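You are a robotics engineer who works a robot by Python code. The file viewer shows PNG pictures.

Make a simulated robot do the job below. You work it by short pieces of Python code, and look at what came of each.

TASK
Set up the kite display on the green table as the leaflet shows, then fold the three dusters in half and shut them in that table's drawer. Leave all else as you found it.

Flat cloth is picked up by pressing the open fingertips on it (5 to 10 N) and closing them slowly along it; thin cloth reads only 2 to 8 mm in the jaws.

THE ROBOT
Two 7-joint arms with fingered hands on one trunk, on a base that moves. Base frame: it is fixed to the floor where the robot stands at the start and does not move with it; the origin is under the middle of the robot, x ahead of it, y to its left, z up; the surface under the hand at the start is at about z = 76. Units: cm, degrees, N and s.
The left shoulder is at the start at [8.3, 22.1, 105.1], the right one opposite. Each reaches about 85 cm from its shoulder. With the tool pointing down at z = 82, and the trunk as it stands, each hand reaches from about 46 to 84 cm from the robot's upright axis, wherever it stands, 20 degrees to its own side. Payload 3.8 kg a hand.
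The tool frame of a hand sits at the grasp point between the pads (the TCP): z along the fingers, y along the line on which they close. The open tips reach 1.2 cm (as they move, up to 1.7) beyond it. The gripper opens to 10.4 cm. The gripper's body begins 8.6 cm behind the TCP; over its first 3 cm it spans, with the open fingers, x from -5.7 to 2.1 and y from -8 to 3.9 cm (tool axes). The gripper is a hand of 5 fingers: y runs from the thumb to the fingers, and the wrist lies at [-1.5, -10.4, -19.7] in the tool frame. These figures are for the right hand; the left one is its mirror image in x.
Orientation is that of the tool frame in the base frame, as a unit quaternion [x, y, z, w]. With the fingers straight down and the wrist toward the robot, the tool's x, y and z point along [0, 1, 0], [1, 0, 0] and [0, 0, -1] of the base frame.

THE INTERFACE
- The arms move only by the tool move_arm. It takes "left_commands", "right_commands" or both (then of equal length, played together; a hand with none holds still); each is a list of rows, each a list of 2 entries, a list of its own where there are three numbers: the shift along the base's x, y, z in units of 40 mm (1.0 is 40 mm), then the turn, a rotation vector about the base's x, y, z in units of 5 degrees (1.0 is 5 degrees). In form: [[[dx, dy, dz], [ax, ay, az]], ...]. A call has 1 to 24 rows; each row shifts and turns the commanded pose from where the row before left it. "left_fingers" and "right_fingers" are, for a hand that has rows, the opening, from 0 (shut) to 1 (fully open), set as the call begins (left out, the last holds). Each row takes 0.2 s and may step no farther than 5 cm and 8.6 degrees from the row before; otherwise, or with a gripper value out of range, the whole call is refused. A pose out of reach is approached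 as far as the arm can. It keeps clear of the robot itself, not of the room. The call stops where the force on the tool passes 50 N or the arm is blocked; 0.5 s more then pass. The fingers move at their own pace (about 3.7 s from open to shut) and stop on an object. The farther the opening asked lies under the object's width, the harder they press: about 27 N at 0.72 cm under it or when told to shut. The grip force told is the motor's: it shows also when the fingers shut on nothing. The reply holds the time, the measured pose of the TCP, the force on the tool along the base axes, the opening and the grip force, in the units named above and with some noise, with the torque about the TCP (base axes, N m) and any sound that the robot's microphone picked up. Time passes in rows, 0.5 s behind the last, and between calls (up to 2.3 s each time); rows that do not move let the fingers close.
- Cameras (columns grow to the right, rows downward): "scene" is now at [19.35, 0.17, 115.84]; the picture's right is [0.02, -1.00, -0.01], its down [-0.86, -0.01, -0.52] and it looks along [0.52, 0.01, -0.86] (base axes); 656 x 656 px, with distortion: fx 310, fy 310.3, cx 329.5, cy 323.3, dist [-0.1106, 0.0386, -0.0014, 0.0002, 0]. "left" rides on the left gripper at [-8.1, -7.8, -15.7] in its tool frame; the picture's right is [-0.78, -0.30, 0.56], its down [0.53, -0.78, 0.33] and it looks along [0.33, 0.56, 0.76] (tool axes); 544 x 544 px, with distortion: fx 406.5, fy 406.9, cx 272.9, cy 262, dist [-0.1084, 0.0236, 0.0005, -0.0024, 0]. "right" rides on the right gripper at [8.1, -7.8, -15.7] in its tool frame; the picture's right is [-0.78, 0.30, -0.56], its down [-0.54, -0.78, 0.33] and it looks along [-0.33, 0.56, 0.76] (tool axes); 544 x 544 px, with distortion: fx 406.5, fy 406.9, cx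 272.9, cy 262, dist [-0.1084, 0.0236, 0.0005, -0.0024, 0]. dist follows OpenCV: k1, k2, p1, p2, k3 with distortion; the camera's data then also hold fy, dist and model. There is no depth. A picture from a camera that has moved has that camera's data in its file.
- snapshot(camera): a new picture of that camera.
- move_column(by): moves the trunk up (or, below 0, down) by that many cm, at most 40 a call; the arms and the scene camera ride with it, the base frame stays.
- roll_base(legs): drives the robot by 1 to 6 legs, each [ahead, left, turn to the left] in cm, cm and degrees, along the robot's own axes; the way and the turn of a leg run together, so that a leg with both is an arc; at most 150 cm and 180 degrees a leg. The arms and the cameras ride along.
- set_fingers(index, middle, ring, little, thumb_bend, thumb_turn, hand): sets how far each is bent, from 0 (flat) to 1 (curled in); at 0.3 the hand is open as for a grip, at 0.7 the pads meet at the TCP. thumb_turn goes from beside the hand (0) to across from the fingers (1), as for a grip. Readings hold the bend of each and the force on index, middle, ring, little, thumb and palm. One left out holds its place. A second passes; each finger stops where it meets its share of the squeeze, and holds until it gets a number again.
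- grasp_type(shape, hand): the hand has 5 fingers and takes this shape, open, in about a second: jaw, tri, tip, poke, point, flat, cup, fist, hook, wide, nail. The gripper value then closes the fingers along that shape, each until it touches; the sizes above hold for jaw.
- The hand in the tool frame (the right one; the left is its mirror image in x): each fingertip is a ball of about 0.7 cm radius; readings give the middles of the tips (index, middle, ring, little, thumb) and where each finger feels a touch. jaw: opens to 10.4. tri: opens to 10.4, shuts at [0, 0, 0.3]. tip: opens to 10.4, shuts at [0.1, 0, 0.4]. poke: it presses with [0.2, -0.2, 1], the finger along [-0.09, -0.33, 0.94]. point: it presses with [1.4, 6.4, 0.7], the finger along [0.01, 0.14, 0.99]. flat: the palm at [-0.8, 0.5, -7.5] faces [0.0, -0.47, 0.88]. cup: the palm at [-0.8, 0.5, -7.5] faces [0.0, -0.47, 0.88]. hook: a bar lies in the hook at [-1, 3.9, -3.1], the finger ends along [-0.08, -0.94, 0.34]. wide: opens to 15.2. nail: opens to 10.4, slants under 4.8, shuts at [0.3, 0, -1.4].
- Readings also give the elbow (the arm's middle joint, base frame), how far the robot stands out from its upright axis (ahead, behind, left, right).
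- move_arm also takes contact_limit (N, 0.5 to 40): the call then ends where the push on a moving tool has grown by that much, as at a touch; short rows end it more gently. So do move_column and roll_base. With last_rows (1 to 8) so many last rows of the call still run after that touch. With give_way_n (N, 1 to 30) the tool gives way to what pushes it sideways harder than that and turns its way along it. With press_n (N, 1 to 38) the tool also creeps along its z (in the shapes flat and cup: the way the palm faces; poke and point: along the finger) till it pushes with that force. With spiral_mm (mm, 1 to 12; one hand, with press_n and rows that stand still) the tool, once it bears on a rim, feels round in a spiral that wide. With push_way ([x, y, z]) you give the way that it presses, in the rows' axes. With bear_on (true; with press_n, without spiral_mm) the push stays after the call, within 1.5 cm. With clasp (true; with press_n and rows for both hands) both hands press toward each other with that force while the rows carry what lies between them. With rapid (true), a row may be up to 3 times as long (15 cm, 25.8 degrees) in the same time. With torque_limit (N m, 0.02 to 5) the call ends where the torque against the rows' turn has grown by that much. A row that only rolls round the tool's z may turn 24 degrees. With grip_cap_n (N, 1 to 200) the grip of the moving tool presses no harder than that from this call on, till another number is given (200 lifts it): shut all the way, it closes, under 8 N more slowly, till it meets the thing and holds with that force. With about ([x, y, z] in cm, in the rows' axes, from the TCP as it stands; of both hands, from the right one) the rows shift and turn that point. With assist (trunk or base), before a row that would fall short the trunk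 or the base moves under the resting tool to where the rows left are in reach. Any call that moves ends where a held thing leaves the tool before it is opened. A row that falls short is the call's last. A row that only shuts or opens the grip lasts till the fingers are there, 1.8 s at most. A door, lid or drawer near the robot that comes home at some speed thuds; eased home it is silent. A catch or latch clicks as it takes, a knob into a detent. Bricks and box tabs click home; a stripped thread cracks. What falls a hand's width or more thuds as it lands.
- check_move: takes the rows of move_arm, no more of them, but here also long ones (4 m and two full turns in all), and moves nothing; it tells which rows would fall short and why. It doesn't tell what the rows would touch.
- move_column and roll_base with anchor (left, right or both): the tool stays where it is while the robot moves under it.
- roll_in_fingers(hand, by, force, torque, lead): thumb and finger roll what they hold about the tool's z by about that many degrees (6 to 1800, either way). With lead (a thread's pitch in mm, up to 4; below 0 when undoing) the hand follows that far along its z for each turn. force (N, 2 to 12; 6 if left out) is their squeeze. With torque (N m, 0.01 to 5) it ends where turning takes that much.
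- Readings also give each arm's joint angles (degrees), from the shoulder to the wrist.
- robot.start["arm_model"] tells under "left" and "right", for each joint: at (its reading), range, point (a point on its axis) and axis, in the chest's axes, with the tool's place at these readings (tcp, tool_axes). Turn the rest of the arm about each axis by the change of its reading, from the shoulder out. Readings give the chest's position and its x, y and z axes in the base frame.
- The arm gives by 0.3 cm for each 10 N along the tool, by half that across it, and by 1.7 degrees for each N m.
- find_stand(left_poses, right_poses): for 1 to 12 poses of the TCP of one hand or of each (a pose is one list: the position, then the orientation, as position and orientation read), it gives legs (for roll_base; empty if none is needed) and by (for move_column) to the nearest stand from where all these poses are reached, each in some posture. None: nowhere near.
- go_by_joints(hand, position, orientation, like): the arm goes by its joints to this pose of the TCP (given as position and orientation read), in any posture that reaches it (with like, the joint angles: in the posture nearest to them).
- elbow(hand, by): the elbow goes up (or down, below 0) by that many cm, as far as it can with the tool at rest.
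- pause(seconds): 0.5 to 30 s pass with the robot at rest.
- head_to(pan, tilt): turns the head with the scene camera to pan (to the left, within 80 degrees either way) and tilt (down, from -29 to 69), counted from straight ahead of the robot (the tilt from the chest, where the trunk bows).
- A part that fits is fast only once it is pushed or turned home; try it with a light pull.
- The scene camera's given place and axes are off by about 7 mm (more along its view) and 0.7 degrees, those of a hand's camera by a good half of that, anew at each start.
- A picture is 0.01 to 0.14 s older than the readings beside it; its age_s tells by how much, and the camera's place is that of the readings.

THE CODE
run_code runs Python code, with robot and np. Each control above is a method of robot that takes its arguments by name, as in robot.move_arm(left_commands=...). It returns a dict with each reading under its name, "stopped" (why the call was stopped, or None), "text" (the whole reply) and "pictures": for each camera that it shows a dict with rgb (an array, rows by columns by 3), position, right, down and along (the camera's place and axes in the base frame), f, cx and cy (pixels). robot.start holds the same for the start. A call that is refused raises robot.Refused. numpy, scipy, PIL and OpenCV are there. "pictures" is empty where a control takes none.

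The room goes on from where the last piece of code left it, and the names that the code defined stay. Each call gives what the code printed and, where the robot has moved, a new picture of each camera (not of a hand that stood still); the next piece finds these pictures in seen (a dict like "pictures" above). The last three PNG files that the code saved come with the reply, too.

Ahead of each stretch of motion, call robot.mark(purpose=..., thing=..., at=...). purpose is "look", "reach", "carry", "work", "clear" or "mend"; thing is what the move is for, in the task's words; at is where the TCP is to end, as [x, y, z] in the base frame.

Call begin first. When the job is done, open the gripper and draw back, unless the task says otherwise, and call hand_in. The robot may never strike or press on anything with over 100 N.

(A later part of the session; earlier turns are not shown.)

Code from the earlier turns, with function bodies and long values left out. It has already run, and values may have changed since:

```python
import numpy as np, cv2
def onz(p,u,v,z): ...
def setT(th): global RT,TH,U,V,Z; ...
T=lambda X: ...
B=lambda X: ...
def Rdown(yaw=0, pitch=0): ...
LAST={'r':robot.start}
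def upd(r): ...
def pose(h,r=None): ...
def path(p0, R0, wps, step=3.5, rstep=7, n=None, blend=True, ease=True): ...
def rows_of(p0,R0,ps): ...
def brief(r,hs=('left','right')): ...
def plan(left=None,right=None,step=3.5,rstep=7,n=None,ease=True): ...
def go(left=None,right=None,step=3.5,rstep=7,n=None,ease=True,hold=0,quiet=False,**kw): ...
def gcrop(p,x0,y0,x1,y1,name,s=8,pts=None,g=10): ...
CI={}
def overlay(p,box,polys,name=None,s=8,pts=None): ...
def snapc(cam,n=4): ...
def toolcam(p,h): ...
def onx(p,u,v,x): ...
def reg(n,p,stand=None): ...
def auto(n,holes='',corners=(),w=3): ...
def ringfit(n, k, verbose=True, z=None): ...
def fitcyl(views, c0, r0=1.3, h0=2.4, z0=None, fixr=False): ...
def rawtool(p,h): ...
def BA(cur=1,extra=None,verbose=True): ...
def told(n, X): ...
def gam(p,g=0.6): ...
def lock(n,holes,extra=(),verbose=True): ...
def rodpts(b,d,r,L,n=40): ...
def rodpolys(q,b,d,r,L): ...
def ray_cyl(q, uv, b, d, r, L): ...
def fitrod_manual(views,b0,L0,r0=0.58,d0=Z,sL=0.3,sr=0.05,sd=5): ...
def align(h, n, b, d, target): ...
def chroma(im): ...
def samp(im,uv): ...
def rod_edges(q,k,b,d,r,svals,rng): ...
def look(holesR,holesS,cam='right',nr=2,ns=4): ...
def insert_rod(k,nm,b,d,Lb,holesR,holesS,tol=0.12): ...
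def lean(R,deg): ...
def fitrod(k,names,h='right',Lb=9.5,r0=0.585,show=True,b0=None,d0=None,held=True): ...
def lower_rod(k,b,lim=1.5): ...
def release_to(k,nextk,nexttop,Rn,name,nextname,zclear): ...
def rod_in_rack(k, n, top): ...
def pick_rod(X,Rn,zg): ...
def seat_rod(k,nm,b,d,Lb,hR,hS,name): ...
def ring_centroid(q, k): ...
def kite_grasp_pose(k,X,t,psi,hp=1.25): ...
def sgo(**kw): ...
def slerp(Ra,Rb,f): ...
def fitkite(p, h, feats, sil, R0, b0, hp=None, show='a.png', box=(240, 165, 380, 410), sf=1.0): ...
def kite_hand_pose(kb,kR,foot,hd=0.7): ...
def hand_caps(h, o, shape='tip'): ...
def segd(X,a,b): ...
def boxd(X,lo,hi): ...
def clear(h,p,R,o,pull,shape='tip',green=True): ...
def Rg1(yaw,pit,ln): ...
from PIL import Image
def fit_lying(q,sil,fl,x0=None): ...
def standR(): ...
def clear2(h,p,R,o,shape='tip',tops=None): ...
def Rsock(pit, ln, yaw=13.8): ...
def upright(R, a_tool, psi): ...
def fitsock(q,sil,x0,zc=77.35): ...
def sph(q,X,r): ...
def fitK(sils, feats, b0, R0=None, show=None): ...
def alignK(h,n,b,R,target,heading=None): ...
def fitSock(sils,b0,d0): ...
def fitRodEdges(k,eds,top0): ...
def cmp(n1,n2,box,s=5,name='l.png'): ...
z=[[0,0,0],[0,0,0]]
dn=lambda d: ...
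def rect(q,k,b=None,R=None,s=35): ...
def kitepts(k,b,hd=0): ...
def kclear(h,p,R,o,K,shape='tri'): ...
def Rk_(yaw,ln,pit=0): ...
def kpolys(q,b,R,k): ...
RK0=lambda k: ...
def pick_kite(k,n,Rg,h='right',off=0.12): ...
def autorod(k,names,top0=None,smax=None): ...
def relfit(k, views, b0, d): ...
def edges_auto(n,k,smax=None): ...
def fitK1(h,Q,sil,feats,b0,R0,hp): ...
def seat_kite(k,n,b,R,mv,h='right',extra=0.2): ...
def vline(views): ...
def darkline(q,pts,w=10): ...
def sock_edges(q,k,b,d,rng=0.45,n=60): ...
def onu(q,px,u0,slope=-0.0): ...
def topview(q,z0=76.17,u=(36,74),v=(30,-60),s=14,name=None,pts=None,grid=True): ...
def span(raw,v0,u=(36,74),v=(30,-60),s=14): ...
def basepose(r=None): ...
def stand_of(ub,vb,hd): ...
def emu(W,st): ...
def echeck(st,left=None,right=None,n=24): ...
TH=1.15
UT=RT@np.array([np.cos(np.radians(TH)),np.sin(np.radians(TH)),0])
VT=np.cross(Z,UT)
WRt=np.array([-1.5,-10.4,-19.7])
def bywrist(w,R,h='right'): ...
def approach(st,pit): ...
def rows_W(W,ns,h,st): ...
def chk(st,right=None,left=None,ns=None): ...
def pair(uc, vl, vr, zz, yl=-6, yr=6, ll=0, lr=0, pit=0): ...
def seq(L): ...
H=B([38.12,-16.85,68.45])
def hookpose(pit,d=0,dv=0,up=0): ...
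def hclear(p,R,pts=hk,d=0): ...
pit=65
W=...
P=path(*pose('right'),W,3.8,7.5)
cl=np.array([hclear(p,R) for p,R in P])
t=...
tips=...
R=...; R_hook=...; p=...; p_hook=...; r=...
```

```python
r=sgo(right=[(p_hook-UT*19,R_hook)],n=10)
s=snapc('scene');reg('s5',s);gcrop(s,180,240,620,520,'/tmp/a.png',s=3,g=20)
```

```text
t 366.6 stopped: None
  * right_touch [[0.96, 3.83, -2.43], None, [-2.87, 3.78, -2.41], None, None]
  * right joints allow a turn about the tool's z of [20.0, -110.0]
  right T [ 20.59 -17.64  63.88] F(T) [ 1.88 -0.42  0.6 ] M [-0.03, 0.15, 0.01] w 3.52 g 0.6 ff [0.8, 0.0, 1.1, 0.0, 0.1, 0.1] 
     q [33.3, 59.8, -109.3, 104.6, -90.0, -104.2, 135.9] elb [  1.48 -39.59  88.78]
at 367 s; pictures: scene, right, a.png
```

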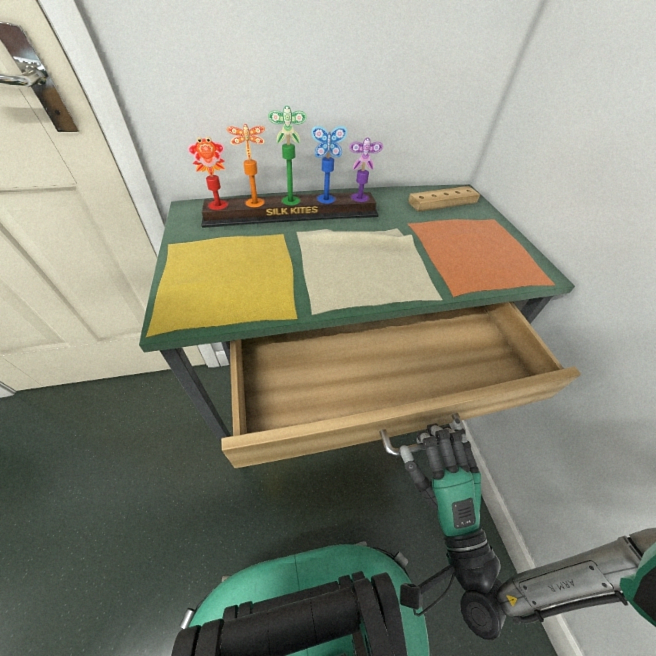

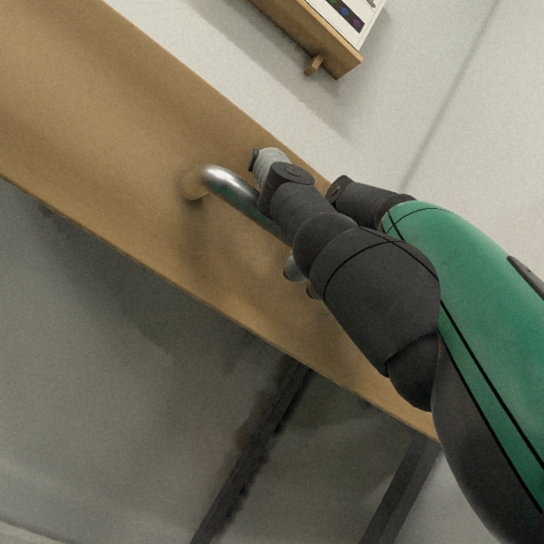

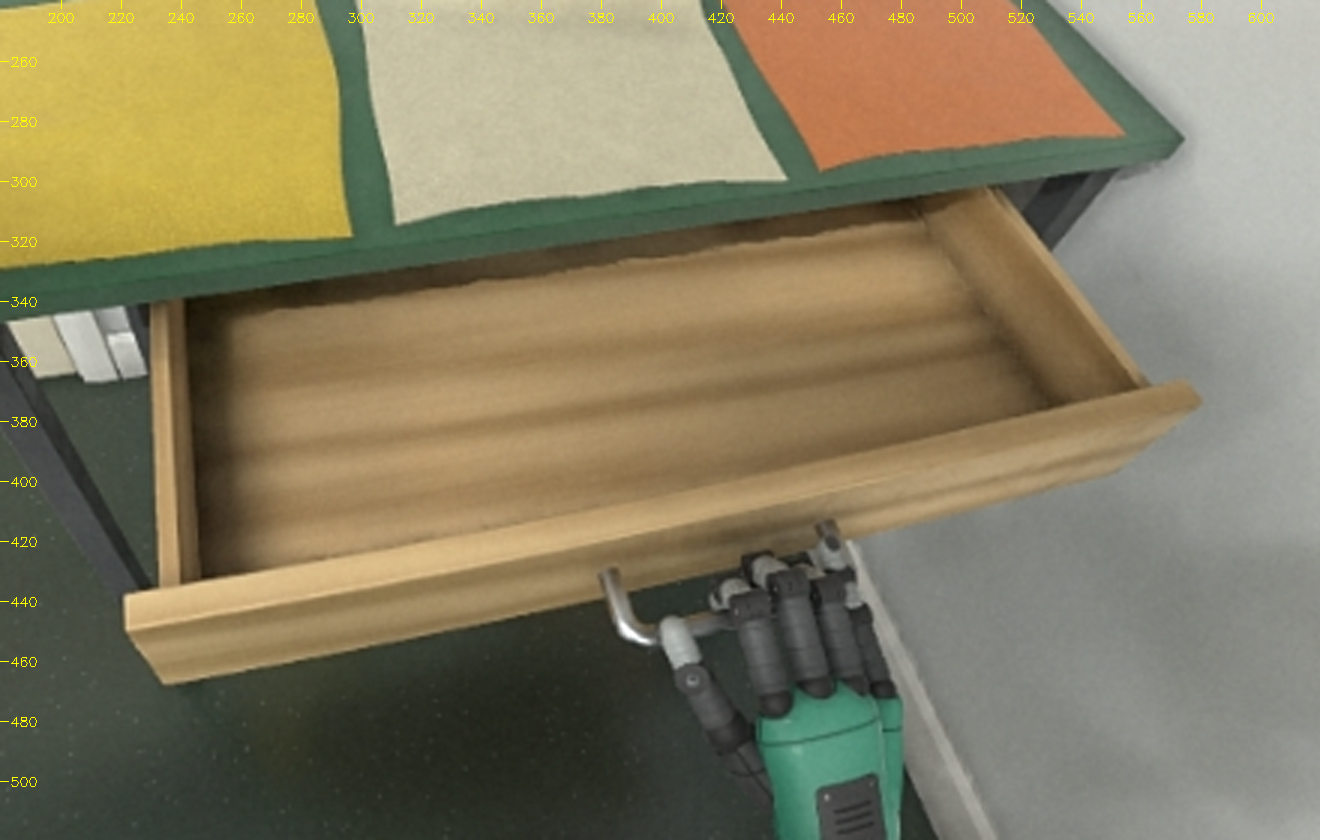

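```python
q=CI['s5']
print('front top outer',T(onz(q,222,449.5,73.7)).round(1),T(onz(q,580,373,73.7)).round(1),'inner',T(onz(q,221,437.5,73.7)).round(1),T(onz(q,574,366,73.7)).round(1))
for zz in (72.5,73,73.5):
    print(zz,'left wall top',[T(onz(q,*a,zz))[:2].round(1) for a in [(230,345),(235.5,345),(233,432),(239.5,432)]],'right',[T(onz(q,*a,zz))[:2].round(1) for a in [(508,304),(513,304),(557,367),(562,366)]])
for zz in (66,66.5,67):
    print(zz,'floor edge L',[T(onz(q,*a,zz))[:2].round(1) for a in [(241.5,345),(246,428)]],'R',[T(onz(q,*a,zz))[:2].round(1) for a in [(487,311),(530,372)]])
for d in (23,25,26,27):
    p=p_hook-UT*d
    W=[(p,R_hook),(p+Z*4+UT*0.1,R_hook),(p+Z*13+UT*0.5,Rdown(TH,55)),(B([30,-18,84]),Rdown(TH,20)),(B([48,-8,86]),Rdown(TH,0))]
    print(d,robot.check_move(right_commands=rows_of(*pose('right'),path(*pose('right'),W,n=22,ease=False)))['text'][:330])
```

```text
front top outer [22.4 13.  73.7] [ 23.9 -47.1  73.7] inner [24.1 13.1 73.7] [ 25.4 -47.   73.7]
72.5 left wall top [array([40.7, 12. ]), array([40.5, 11.1]), array([25.1, 11.7]), array([25. , 10.8])] right [array([ 42.3, -44.2]), array([ 42.2, -45.3]), array([ 26.4, -44.8]), array([ 26.4, -46. ])]
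73 left wall top [array([40.3, 11.9]), array([40.2, 11. ]), array([24.9, 11.6]), array([24.8, 10.7])] right [array([ 41.9, -43.6]), array([ 41.8, -44.8]), array([ 26.2, -44.3]), array([ 26.2, -45.4])]
73.5 left wall top [array([39.9, 11.8]), array([39.8, 10.9]), array([24.7, 11.5]), array([24.6, 10.6])] right [array([ 41.5, -43.1]), array([ 41.4, -44.2]), array([ 26. , -43.7]), array([ 26. , -44.8])]
66 floor edge L [array([45.3, 11.1]), array([28.1, 10.8])] R [array([ 46.2, -44.5]), array([ 29.3, -45.1])]
66.5 floor edge L [array([44.9, 11. ]), array([27.9, 10.7])] R [array([ 45.8, -44. ]), array([ 29.1, -44.6])]
67 floor edge L [array([44.5, 10.9]), array([27.7, 10.6])] R [array([ 45.4, -43.5]), array([ 28.9, -44.1])]
23 right hand would fall short: row 8, 9, 10, 11, 12, 13, 14, 15, 16, 17, 18, 19, 20, 21, 22 (row 8: joint 4 at its end (1 is at the shoulder); short by 1.9 cm and 4.0 degrees; another posture of the arm reaches the last pose; with assist the robot looks for a place from which the rows are in reach)
right fingertips at the last pos
25 right hand would fall short: row 8, 9, 10, 11, 12, 13, 14, 15, 16, 17, 18, 19, 20, 21, 22 (row 8: joint 4 at its end (1 is at the shoulder); short by 0.7 cm and 2.0 degrees; another posture of the arm reaches the last pose; with assist the robot looks for a place from which the rows are in reach)
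right fingertips at the last pos
26 right hand would fall short: row 9, 10, 11, 12, 13, 14, 15, 16, 17, 18, 19, 20, 21, 22 (row 9: joint 4 at its end (1 is at the shoulder); short by 2.7 cm and 6.0 degrees; another posture of the arm reaches the last pose; with assist the robot looks for a place from which the rows are in reach)
right fingertips at the last pose, 
27 right hand would fall short: row 9, 10, 11, 12, 13, 14, 15, 16, 17, 18, 19, 20, 21, 22 (row 9: joint 4 at its end (1 is at the shoulder); short by 2.3 cm and 5.0 degrees; another posture of the arm reaches the last pose; with assist the robot looks for a place from which the rows are in reach)
right fingertips at the last pose,
at 367 s; pictures: scene
```

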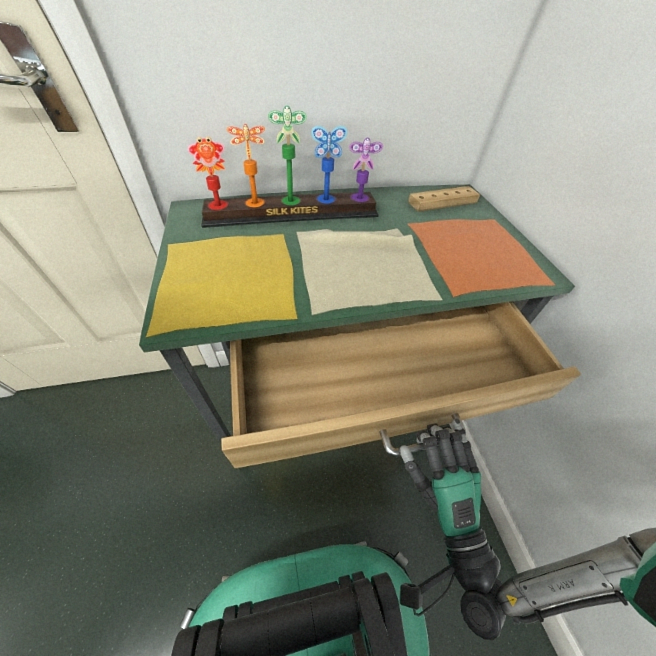

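```python
def exitW(p):
    return [(p+Z*3.5+UT*0.15,R_hook),bywrist([-7.5,-19,72.5],Rdown(TH,64)),bywrist([0,-19,77.5],Rdown(TH,57)),bywrist([11.5,-19,82],Rdown(TH,44)),bywrist([22,-16,92],Rdown(TH+2,24))]
pl,pr=pair(54.35,22.7,2.2,82)
for d in (25,26,27):
    p=p_hook-UT*d
    W=[(p,R_hook)]+exitW(p)+[(pr[0]-UT*6+Z*3,Rdown(TH+5,6)),pr]
    P=[(p,R_hook)]+path(p,R_hook,W[1:],n=20,ease=False)
    print(d,robot.check_move(right_commands=rows_of(*pose('right'),P))['text'][:330])
for p_,R_ in P: print(T(p_).round(1),'wr',T(p_+R_@WRt).round(1),'cam',T(p_+R_@[8.1,-7.8,-15.7]).round(1),'tip',T(p_+R_@[-1,3.5,-1.5]).round(1))
```

```text
25 every row is in reach
right fingertips at the last pose, as now bent (base frame): [[52.3, 24.2, 83.7], [53.4, 22.8, 83.2], [53.8, 20.9, 83.6], [57.3, 20.5, 84.2], [51.6, 28.5, 86.2]]
26 every row is in reach
right fingertips at the last pose, as now bent (base frame): [[52.3, 24.2, 83.7], [53.4, 22.8, 83.2], [53.8, 20.9, 83.6], [57.3, 20.5, 84.2], [51.5, 28.5, 86.2]]
27 every row is in reach
right fingertips at the last pose, as now bent (base frame): [[52.3, 24.2, 83.7], [53.5, 22.8, 83.2], [53.8, 20.9, 83.6], [57.3, 20.5, 84.2], [51.6, 28.5, 86.2]]
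[ 12.7 -17.9  63.9] wr [ -9.5 -19.9  62.8] cam [ -5.  -10.2  63.5] tip [ 12.9 -18.9  67.7]
[ 12.8 -17.9  67.1] wr [ -9.4 -19.9  66. ] cam [ -4.9 -10.2  66.7] tip [ 13.  -18.9  70.9]
[ 13.7 -17.5  70.1] wr [ -8.5 -19.5  69.2] cam [-4.  -9.8 69.8] tip [ 13.9 -18.5  73.9]
[ 14.7 -17.1  73.1] wr [ -7.5 -19.   72.4] cam [-3.  -9.3 73. ] tip [ 14.9 -18.1  76.9]
[ 17.7 -17.1  74.1] wr [ -4.6 -19.   74.5] cam [ 0.  -9.3 74.8] tip [ 18.1 -18.   77.9]
[ 20.7 -17.1  75.1] wr [ -1.5 -19.   76.5] cam [ 3.1 -9.3 76.7] tip [ 21.3 -18.   78.8]
[ 23.9 -17.1  75.4] wr [  1.8 -19.   78.3] cam [ 6.4 -9.3 78.1] tip [ 24.7 -18.   79.1]
[ 27.1 -17.1  75.3] wr [  5.2 -19.   79.6] cam [ 9.8 -9.3 79.1] tip [ 28.1 -18.   78.9]
[ 30.3 -17.1  75.2] wr [  8.8 -19.   81. ] cam [13.3 -9.3 80.2] tip [ 31.6 -18.   78.7]
[ 33.2 -16.8  75.3] wr [ 12.3 -18.8  82.9] cam [16.7 -9.1 81.6] tip [ 34.8 -17.8  78.8]
[ 35.3 -15.7  76.3] wr [ 15.4 -17.8  86.1] cam [19.5 -8.1 84.4] tip [ 37.3 -16.6  79.6]
[ 37.5 -14.5  77.3] wr [ 18.8 -16.9  89.3] cam [22.6 -7.1 87.1] tip [ 39.8 -15.4  80.4]
[ 39.6 -13.3  78.4] wr [ 22.2 -15.7  92.2] cam [25.7 -5.9 89.6] tip [ 42.2 -14.1  81.1]
[ 41.  -10.7  79.5] wr [ 24.5 -13.2  94.2] cam [27.7 -3.4 91.4] tip [ 43.9 -11.5  82.1]
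[42.5 -8.1 80.6] wr [ 26.8 -10.7  96.2] cam [29.8 -0.8 93.2] tip [45.5 -8.8 83.1]
[44.  -5.5 81.7] wr [29.1 -8.2 98.2] cam [31.9  1.7 94.9] tip [47.1 -6.2 84.1]
[45.5 -2.9 82.9] wr [ 31.5  -5.6 100. ] cam [34.   4.3 96.6] tip [48.7 -3.6 85. ]
[47.  -0.3 84. ] wr [ 33.9  -3.1 101.9] cam [36.1  6.8 98.3] tip [50.3 -0.9 86. ]
[48.6  2.1 84.9] wr [ 36.5  -0.7 103.4] cam [38.4  9.1 99.7] tip [52.   1.5 86.7]
[51.4  2.1 83.4] wr [ 40.3  -0.7 102.6] cam [42.   9.2 98.7] tip [55.   1.5 85.1]
[54.3  2.2 82. ] wr [ 44.2  -0.6 101.7] cam [45.6  9.3 97.7] tip [57.9  1.6 83.5]
at 367 s; pictures: scene
```

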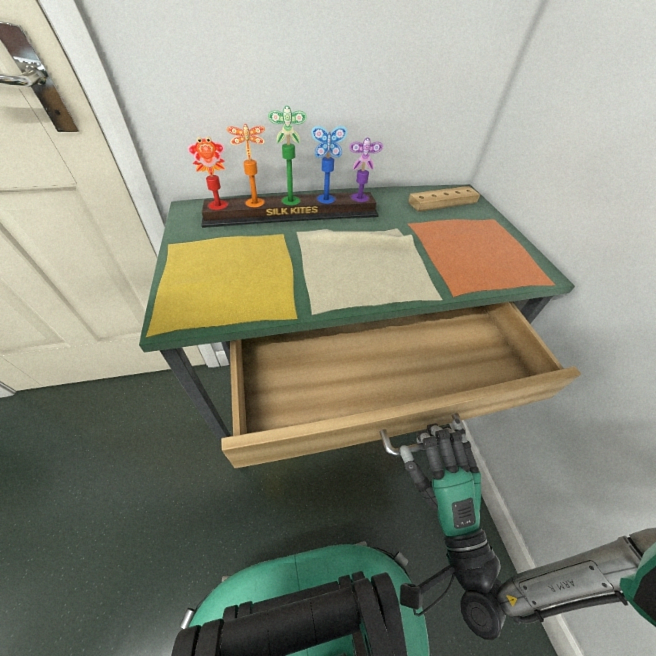

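```python
robot.mark(purpose='work',thing='drawer',at=(p_hook-UT*26.3).round(1).tolist())
r=sgo(right=[(p_hook-UT*26.3,R_hook)],n=6,ease=False,contact_limit=12)
s=snapc('scene');reg('s6',s);gcrop(s,180,240,656,600,'/tmp/a.png',s=3,g=20)
```

```text
t 369.8 stopped: None
  * right_touch [[0.96, 3.78, -2.41], None, [-2.87, 3.95, -2.33], None, None]
  * right joints allow a turn about the tool's z of [20.0, -130.0]
  right T [ 13.45 -17.89  63.93] F(T) [2.39 0.89 0.5 ] M [-0.09, 0.17, -0.01] w 3.52 g 1.7 ff [1.1, 0.1, 1.3, 0.1, 0.1, 0.0] 
     q [17.4, 60.2, -101.7, 103.6, -99.7, -108.4, 134.9] elb [ -2.9  -39.83  88.3 ]
at 370 s; pictures: scene, right, a.png
```

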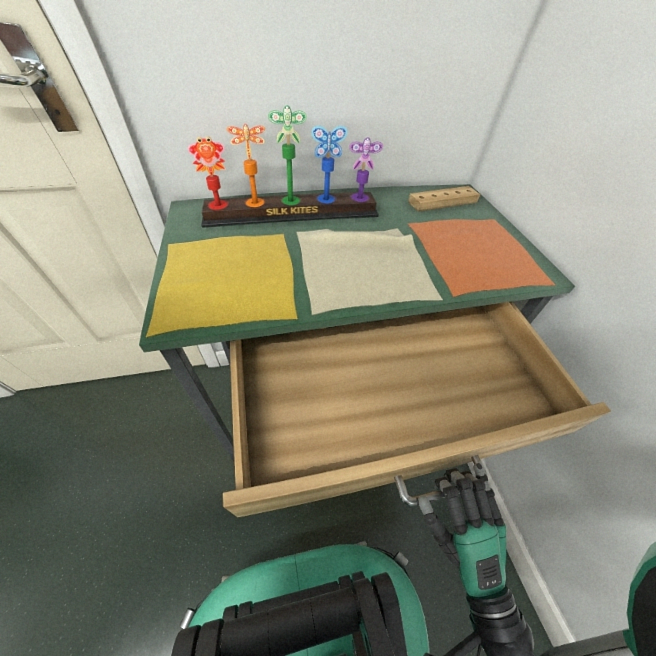

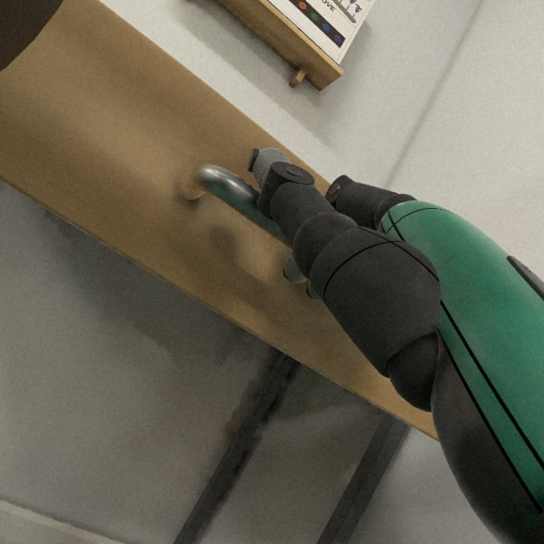

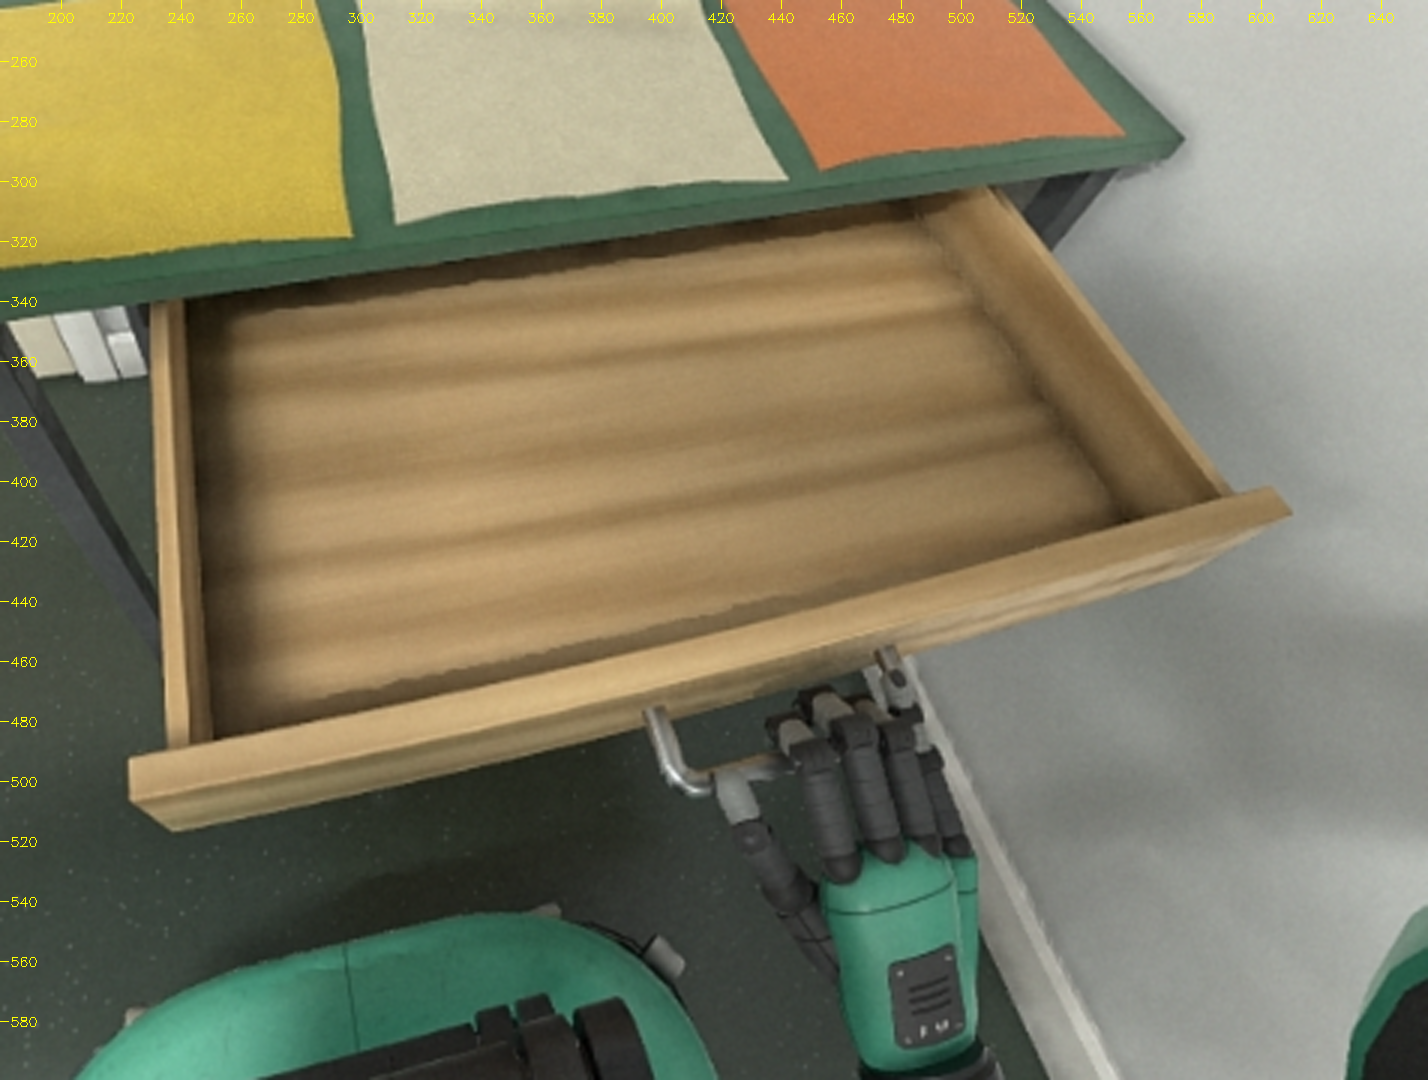

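```python
p,R=pose('right')
W=[(p+Z*3.5+UT*0.25,R_hook),bywrist([-7,-19,73],Rdown(TH,64)),bywrist([0,-19,78],Rdown(TH,57)),bywrist([11.5,-19,83],Rdown(TH,44)),bywrist([22,-16,93],Rdown(TH+2,26)),(B([43,-9,85]),Rdown(TH+4,10))]
robot.mark(purpose='clear',thing='drawer',at=W[-1][0].round(1).tolist())
r=sgo(right=W,step=4,rstep=7.5)
if r and not r['stopped']:
    robot.mark(purpose='reach',thing='yellow duster',at=pair(54.35,22.7,2.2,77.3)[1][0].round(1).tolist())
    r=upd(robot.grasp_type(shape='tri',hand='right'));print(r['right_fingertips'],r['right_gripper_width'])
    s=snapc('scene');reg('s7',s);rr=snapc('right');reg('r7',rr)
    topview(CI['r7'],u=(36,74),v=(30,-20),s=16,name='/tmp/a.png')
```

```text
t 373.0 stopped: None
  * right joints allow a turn about the tool's z of [110.0, -220.0]
  right T [42.96 -8.97 84.97] F(T) [-0.13 -0.06 -0.1 ] M [0.01, -0.03, -0.01] w 3.52 g 0.1 ff [0.0, 0.1, 0.0, 0.0, 0.1, 0.0] 
     q [71.2, 58.8, -59.3, 126.1, 37.1, -75.2, 59.4] elb [ 12.2  -39.2   97.21]
[[0.9, 5.83, 0.3], [-0.92, 5.88, 0.42], [-2.5, -0.59, -5.28], [-3.9, -0.91, -5.55], [0.68, -5.56, 0.33]] 9.81
at 374 s; pictures: scene, right, a.png
```

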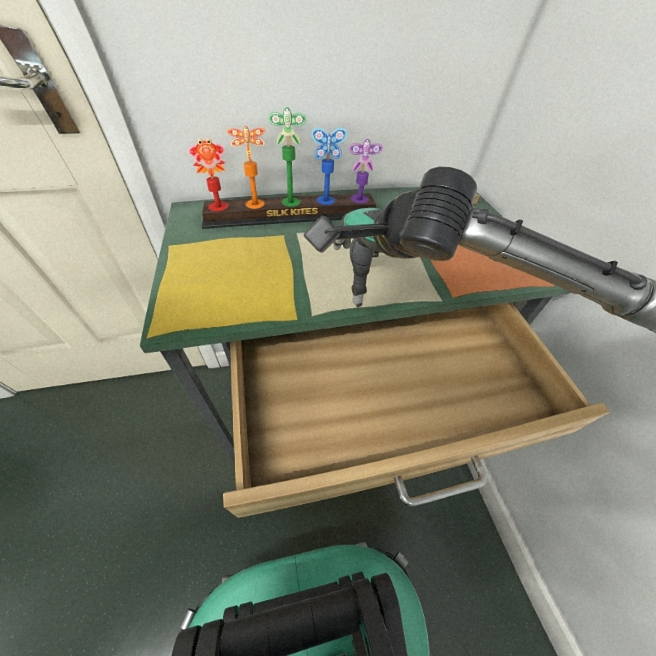

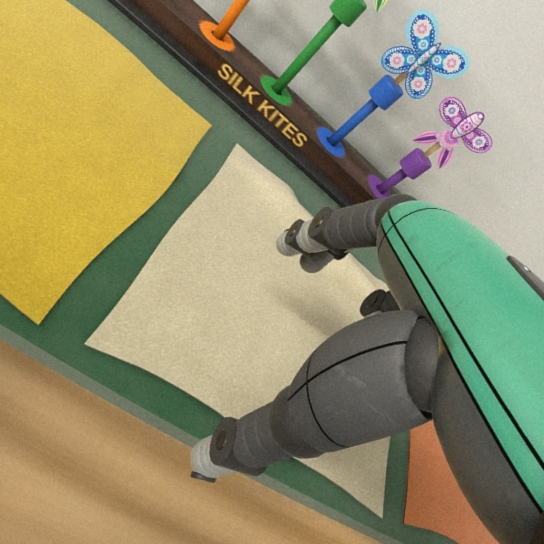

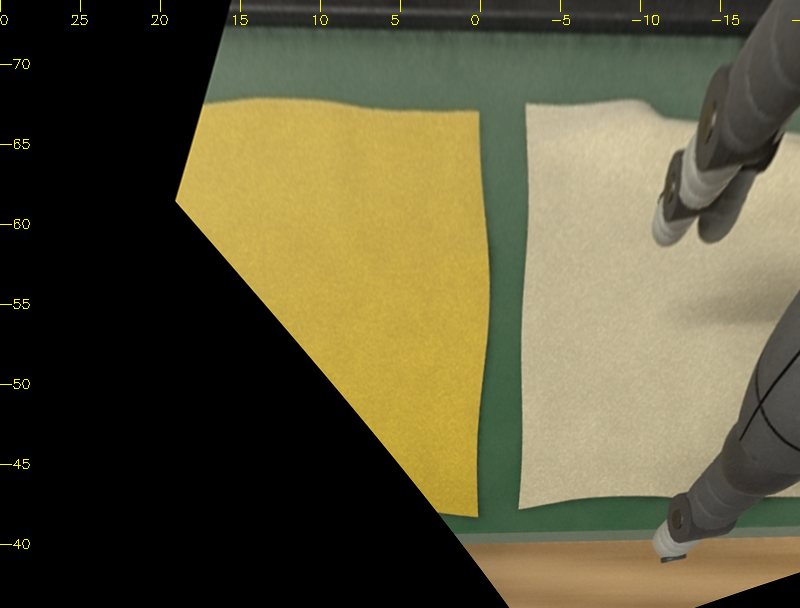

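```python
def pr2(ul,vl,ur,vr,zz,yl=-6,yr=6,ll=0,lr=0,pit=0,zr=None):
    return (B([ul,vl,zz]),Rk_(TH+yl,ll,pit)),(B([ur,vr,zz if zr is None else zr]),Rk_(TH+yr,lr,pit))
Y=dict(ul=54.45,vl=22.4,ur=54.5,vr=1.8)
A=pr2(**Y,zz=77.9);A1=pr2(**Y,zz=81)
L=[A,pr2(**Y,zz=88),pair(38,7.4,-13.2,87),pair(37.5,7.4,-13.2,76.5),pair(27,7.4,-13.2,67.8),pair(24.5,7.4,-13.2,72),pair(30,7.4,-13.2,82)]
c=plan(left=[A1[0]]+[x[0] for x in L],right=[A1[1]]+[x[1] for x in L],n=24)
t=robot.check_move(**c)['text'];print(t[:400])
if t.startswith('every'):
    r=sgo(left=[A1[0],A[0]],right=[A1[1],A[1]],n=11,left_fingers=0.5,right_fingers=0.5,grip_cap_n=15)
    print(r['left_fingertips'],r['right_fingertips'])
    s=snapc('scene');reg('s8',s);rr=snapc('right');reg('r8',rr);ll=snapc('left');reg('l8',ll)
```

```text
right hand would fall short: row 21, 22 (row 21: joint 4 at its end (1 is at the shoulder); short by 3.5 cm and 0.0 degrees; the last pose is in reach with the trunk moved by 5.0 cm; with assist the robot looks for a place from which the rows are in reach)
left fingertips at the last pose, as now bent (base frame): [[27.2, 17.5, 81.6], [26.7, 19.1, 81.7], [23.7, 20.0, 87.6], [23.3, 21.0, 88.2], [2
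at 374 s; pictures: scene
```

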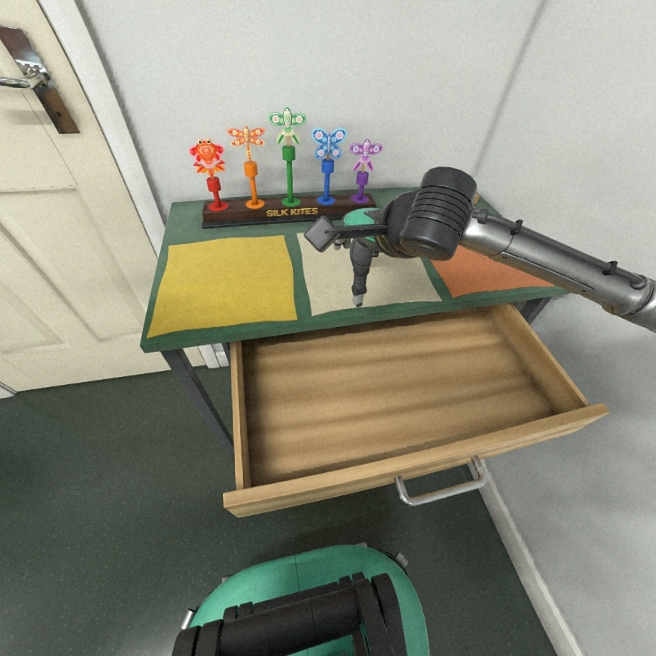

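```python
L=[A,pr2(**Y,zz=88),pair(38,7.4,-13.2,87),pair(37.5,7.4,-13.2,76.5),pair(27,7.4,-13.2,67.8),pair(25,7.4,-13.2,70,pit=-12),pair(31,7.4,-13.2,82,pit=-8)]
c=plan(left=[A1[0]]+[x[0] for x in L],right=[A1[1]]+[x[1] for x in L],n=24)
t=robot.check_move(**c)['text'];print(t[:400])
if t.startswith('every'):
    r=sgo(left=[A1[0],A[0]],right=[A1[1],A[1]],n=11,left_fingers=0.5,right_fingers=0.5,grip_cap_n=15)
    print(r['left_fingertips'],r['right_fingertips'])
    s=snapc('scene');reg('s8',s);rr=snapc('right');reg('r8',rr);ll=snapc('left');reg('l8',ll)
```

```text
every row is in reach
left fingertips at the last pose, as now bent (base frame): [[28.1, 17.9, 81.3], [27.6, 19.5, 81.4], [25.3, 20.6, 87.7], [25.0, 21.7, 88.3], [23.9, 17.6, 82.0]]
right fingertips at the last pose, as now bent (base frame): [[38.5, 2.7, 80.9], [39.4, 1.1, 80.8], [35.3, -3.0, 87.4], [35.7, -4.2, 87.7], [28.8, -2.9, 82.5]]
t 376.7 stopped: None
  * left joints allow a turn about the tool's z of [90.0, -100.0]
  * right joints allow a turn about the tool's z of [80.0, -90.0]
  left T [54.38 22.36 77.91] F(T) [-0.43  0.28 -0.2 ] M [-0.02, -0.08, -0.02] w 5.15 g 0.1 ff [0.0, 0.0, 0.0, 0.0, 0.1, 0.1] 
     q [112.8, 37.2, -114.0, 85.6, 66.1, -46.1, 56.9] elb [ 19.54  44.42 107.6 ]
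  right T [54.52  1.82 77.92] F(T) [-0.22 -0.02  0.  ] M [0.03, -0.03, -0.01] w 5.15 g 0.1 ff [0.0, 0.1, 0.0, 0.0, 0.0, 0.0] 
     q [79.4, 24.6, -66.8, 81.5, 38.8, -71.7, 47.2] elb [ 22.11 -24.94  94.49]
[[-0.92, 3.34, 0.36], [0.93, 3.29, 0.37], [2.55, -0.63, -5.59], [3.51, -0.83, -6.22], [-0.07, -3.36, 0.29]] [[0.88, 3.28, 0.4], [-0.93, 3.21, 0.39], [-2.46, -0.7, -5.42], [-3.7, -0.84, -6.21], [0.04, -3.39, 0.29]]
at 377 s; pictures: scene, right, left
```

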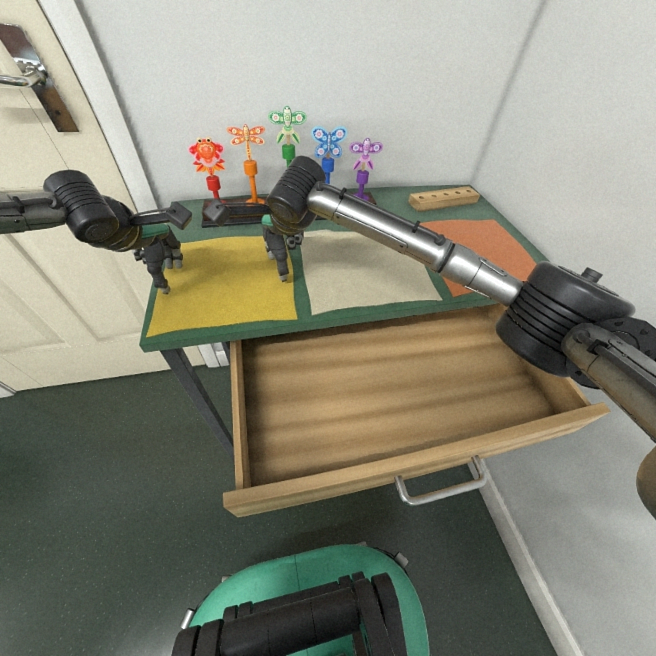

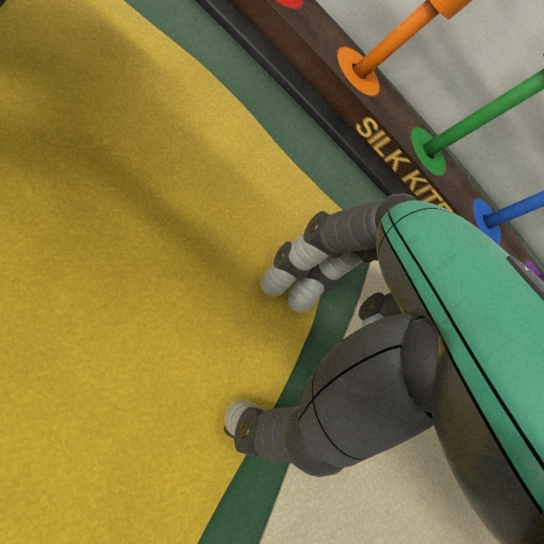

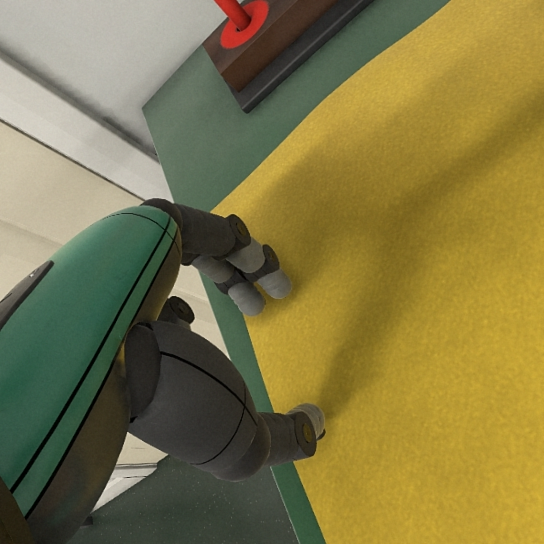

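```python
def tipsW(h,r=None):
    r=r or LAST['r'];p,R=pose(h,r);return p+np.array(r[h+'_fingertips'])@R.T
a,_=topview(CI['l8'],u=(44,70),v=(30,10),s=24,pts=T(tipsW('left')[[0,1,4]]));b,_=topview(CI['r8'],u=(44,70),v=(14,-6),s=24,pts=T(tipsW('right')[[0,1,4]]))
Image.fromarray(np.hstack([a,b])).save('/tmp/a.png')
```

```text
at 377 s; pictures: a.png
```

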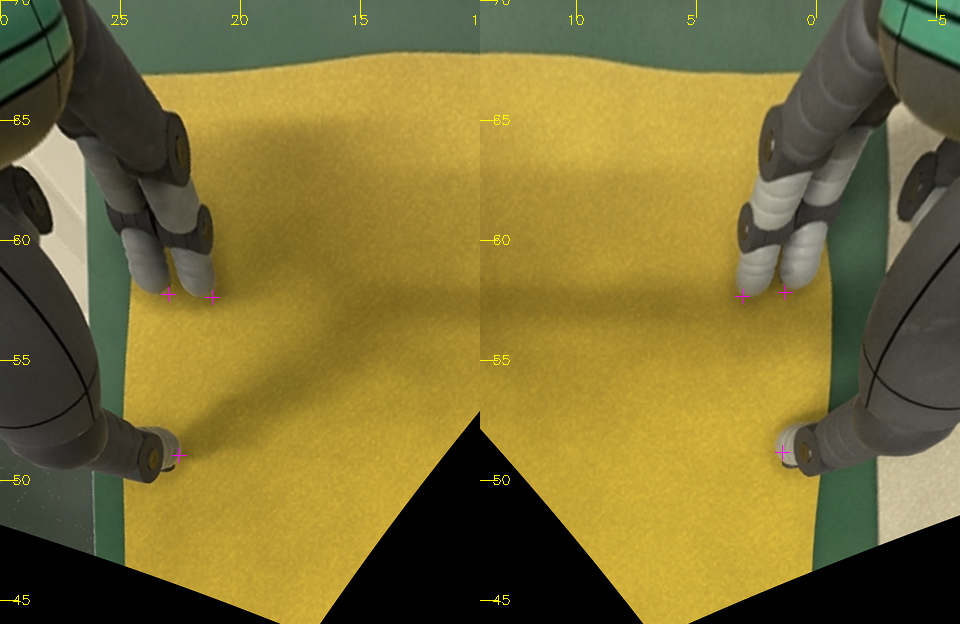

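```python
robot.mark(purpose='work',thing='yellow duster',at=B([54.5,1.8,77.2]).round(1).tolist())
r=upd(robot.move_arm(left_commands=[z]*4,right_commands=[z]*4,press_n=7));brief(r);print(r['text'][:1500])
```

```text
t 378.0 stopped: None
  * left_mean force [-0.83, 0.2, 2.1]
  * right_mean force [-0.15, -0.05, 2.23]
  * left joints allow a turn about the tool's z of [80.0, -100.0]
  * right joints allow a turn about the tool's z of [80.0, -90.0]
  left T [54.38 22.37 77.09] F(T) [-1.08  1.07  7.2 ] M [-0.02, -0.04, 0.02] w 5.19 g 0.1 ff [0.0, 0.0, 0.0, 0.0, 0.0, 0.0] 
     q [111.5, 36.9, -113.9, 84.8, 65.0, -45.4, 57.6] elb [ 19.71  44.26 107.1 ]
  right T [54.48  1.86 77.15] F(T) [-0.59 -0.41  7.  ] M [0.03, -0.04, -0.01] w 5.21 g 0.1 ff [0.0, 0.0, 0.1, 0.0, 0.0, 0.1] 
     q [78.6, 24.4, -67.0, 81.0, 37.9, -70.6, 47.3] elb [ 21.91 -24.86  94.2 ]
time: 378.0
left_position: [42.4, 40.75, 77.09]
left_orientation: [0.595, 0.804, 0.002, 0.002]
left_ft_force: [-1.4, 0.6, 7.2]
left_mean force: [-0.83, 0.2, 2.1]
left_moment: [-0.02, -0.04, 0.02]
left_gripper_width: 5.19
left_grasp_force: 0.1
left_shape: tri
left_bend: [0.5, 0.51, 0.95, 0.96, 0.5, 1.0]
left_finger forces: [0.0, 0.0, 0.0, 0.0, 0.0, 0.0]
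left_fingertips: [[-0.86, 3.34, 0.35], [0.86, 3.23, 0.23], [2.55, -0.63, -5.59], [3.51, -0.83, -6.22], [-0.07, -3.36, 0.29]]
left_joint angles: [111.5, 36.9, -113.9, 84.8, 65.0, -45.4, 57.6]
left_elbow: [2.12, 48.4, 107.1]
right_position: [50.01, 21.7, 77.15]
right_orientation: [0.509, 0.861, 0.001, 0.004]
right_ft_force: [-0.4, -0.6, 7.0]
right_mean force: [-0.15, -0.05, 2.23]
right_moment: [0.03, -0.04, -0.01]
right_gripper_width: 5.21
right_grasp_force: 0.1
right_shape: tri
right_bend: [0.5, 0.5, 0.95, 0.96, 0.5, 1.0]
right_finger forces: [0.0, 0.0, 0.1, 0.0, 0.0, 0.1]
right_fingertips: [[0.97, 3.31, 0.38], [-0.93, 3.21, 0.39], [-2.46, -0.7, -5.42], [-3.7, -0.84, -6.21], [0.04, -3.39, 0.29]]
right_joint angles: [78.6, 24.4, -67.0, 81.0, 37.9, -70.6, 47.3]
right_elbow: [29.5, -15.1, 94.2]
left joints allow a turn about the tool's z of: [80.0, -100.0]
right joints allow a turn about the tool's z of: [80.0, -90.0]
trunk travel left (down, up): [-14.3, 31.4]
robot x, y, heading: [-13.97, 0.84, 23.0]
stands out: [74.0, 37.0, 45.0, 39.0]
chest position: [-9.89, 2.63, 106.34]
chest axes: [[0.8908, 0.3778, -0.2527], [-0.3904, 0.9206
at 378 s; pictures: scene, right, left
```

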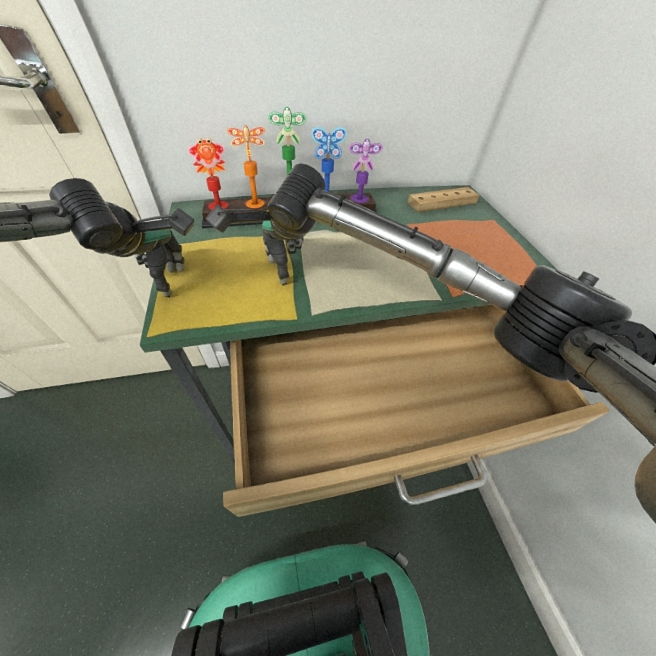

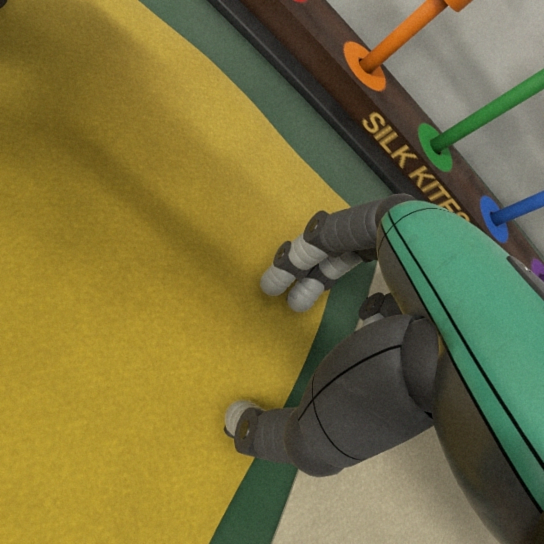

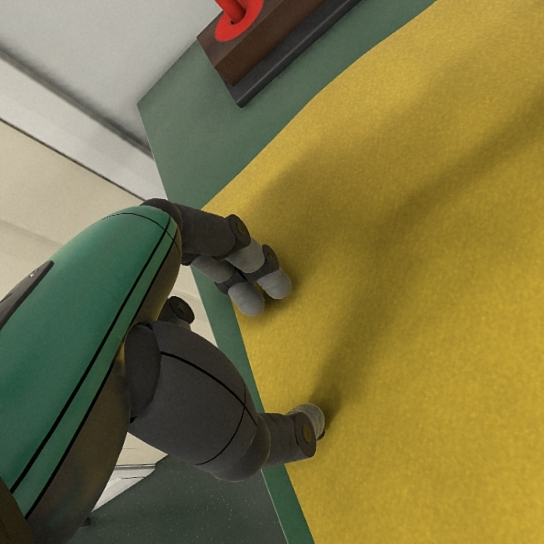

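```python
r=upd(robot.move_arm(left_commands=[z]*9,right_commands=[z]*9,press_n=7,left_fingers=0,right_fingers=0,grip_cap_n=15));brief(r);print(r['left_fingertips'],r['right_fingertips'])
```

```text
t 382.2 stopped: None
  * left_mean force [1.77, 1.92, 7.61]
  * right_mean force [0.18, 0.21, 7.04]
  * left joints allow a turn about the tool's z of [90.0, -100.0]
  * right joints allow a turn about the tool's z of [80.0, -90.0]
  left T [54.49 22.31 77.1 ] F(T) [1.78 0.16 6.9 ] M [-0.05, -0.13, 0.03] w 0.25 g 15.1 ff [0.1, 0.1, 0.1, 0.0, 0.0, 0.1] 
     q [111.3, 37.0, -113.6, 84.7, 65.1, -45.1, 57.0] elb [ 19.73  44.38 107.01]
  right T [54.47  1.85 77.22] F(T) [-1.02  0.4   7.1 ] M [-0.02, 0.04, -0.02] w 0.46 g 15.0 ff [0.0, 0.0, 0.0, 0.1, 0.0, 0.1] 
     q [78.6, 24.5, -66.8, 81.1, 38.0, -70.8, 47.2] elb [ 22.01 -24.9   94.18]
[[-1.04, 0.19, 0.43], [0.93, 0.13, 0.22], [2.51, -0.42, -6.62], [3.71, -0.49, -7.06], [-0.1, -0.83, 0.1]] [[0.8, 0.41, 0.29], [-0.99, -0.36, 0.24], [-2.6, -0.46, -6.63], [-3.64, -0.65, -7.08], [0.23, -0.87, 0.02]]
at 382 s; pictures: scene, right, left
```

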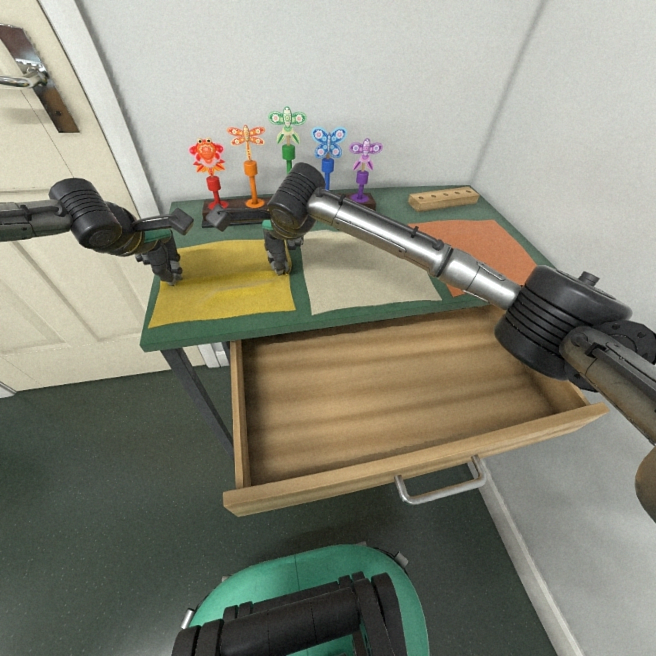

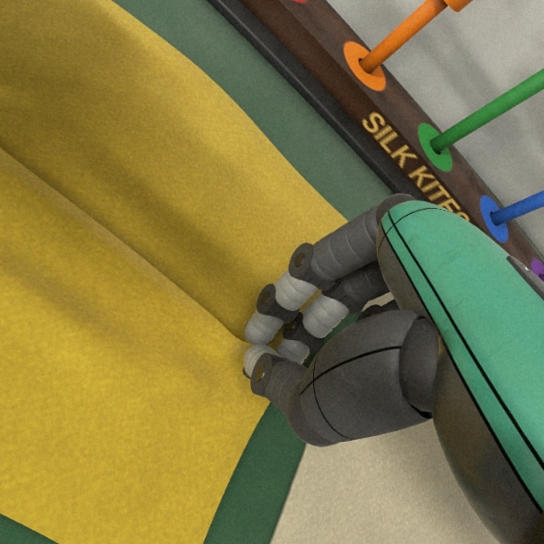

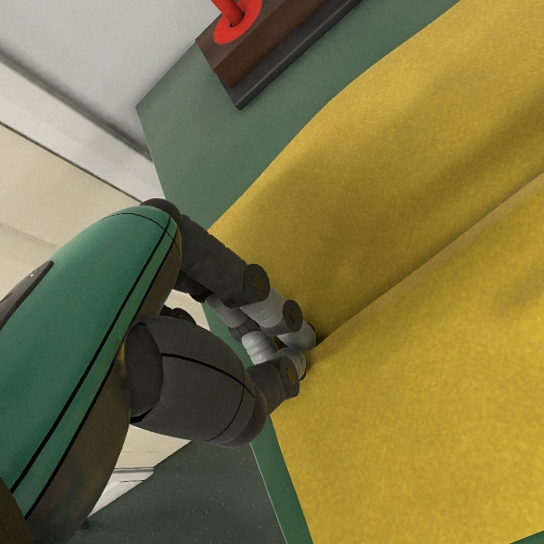

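```python
s=snapc('scene');reg('s9',s);rr=snapc('right');reg('r9',rr);ll=snapc('left');reg('l9',ll)
a=gcrop(ll,200,260,380,440,None,s=4,g=20);b=gcrop(rr,170,260,350,440,None,s=4,g=20);Image.fromarray(np.hstack([a,b])).save('/tmp/a.png')
a,_=topview(CI['l9'],u=(40,70),v=(30,0),s=20);b,_=topview(CI['r9'],u=(40,70),v=(24,-6),s=20);c,_=topview(CI['s9'],u=(40,70),v=(28,-4),s=20)
Image.fromarray(np.hstack([a,b,c])).save('/tmp/b.png')
```

```text
at 382 s; pictures: a.png, b.png
```

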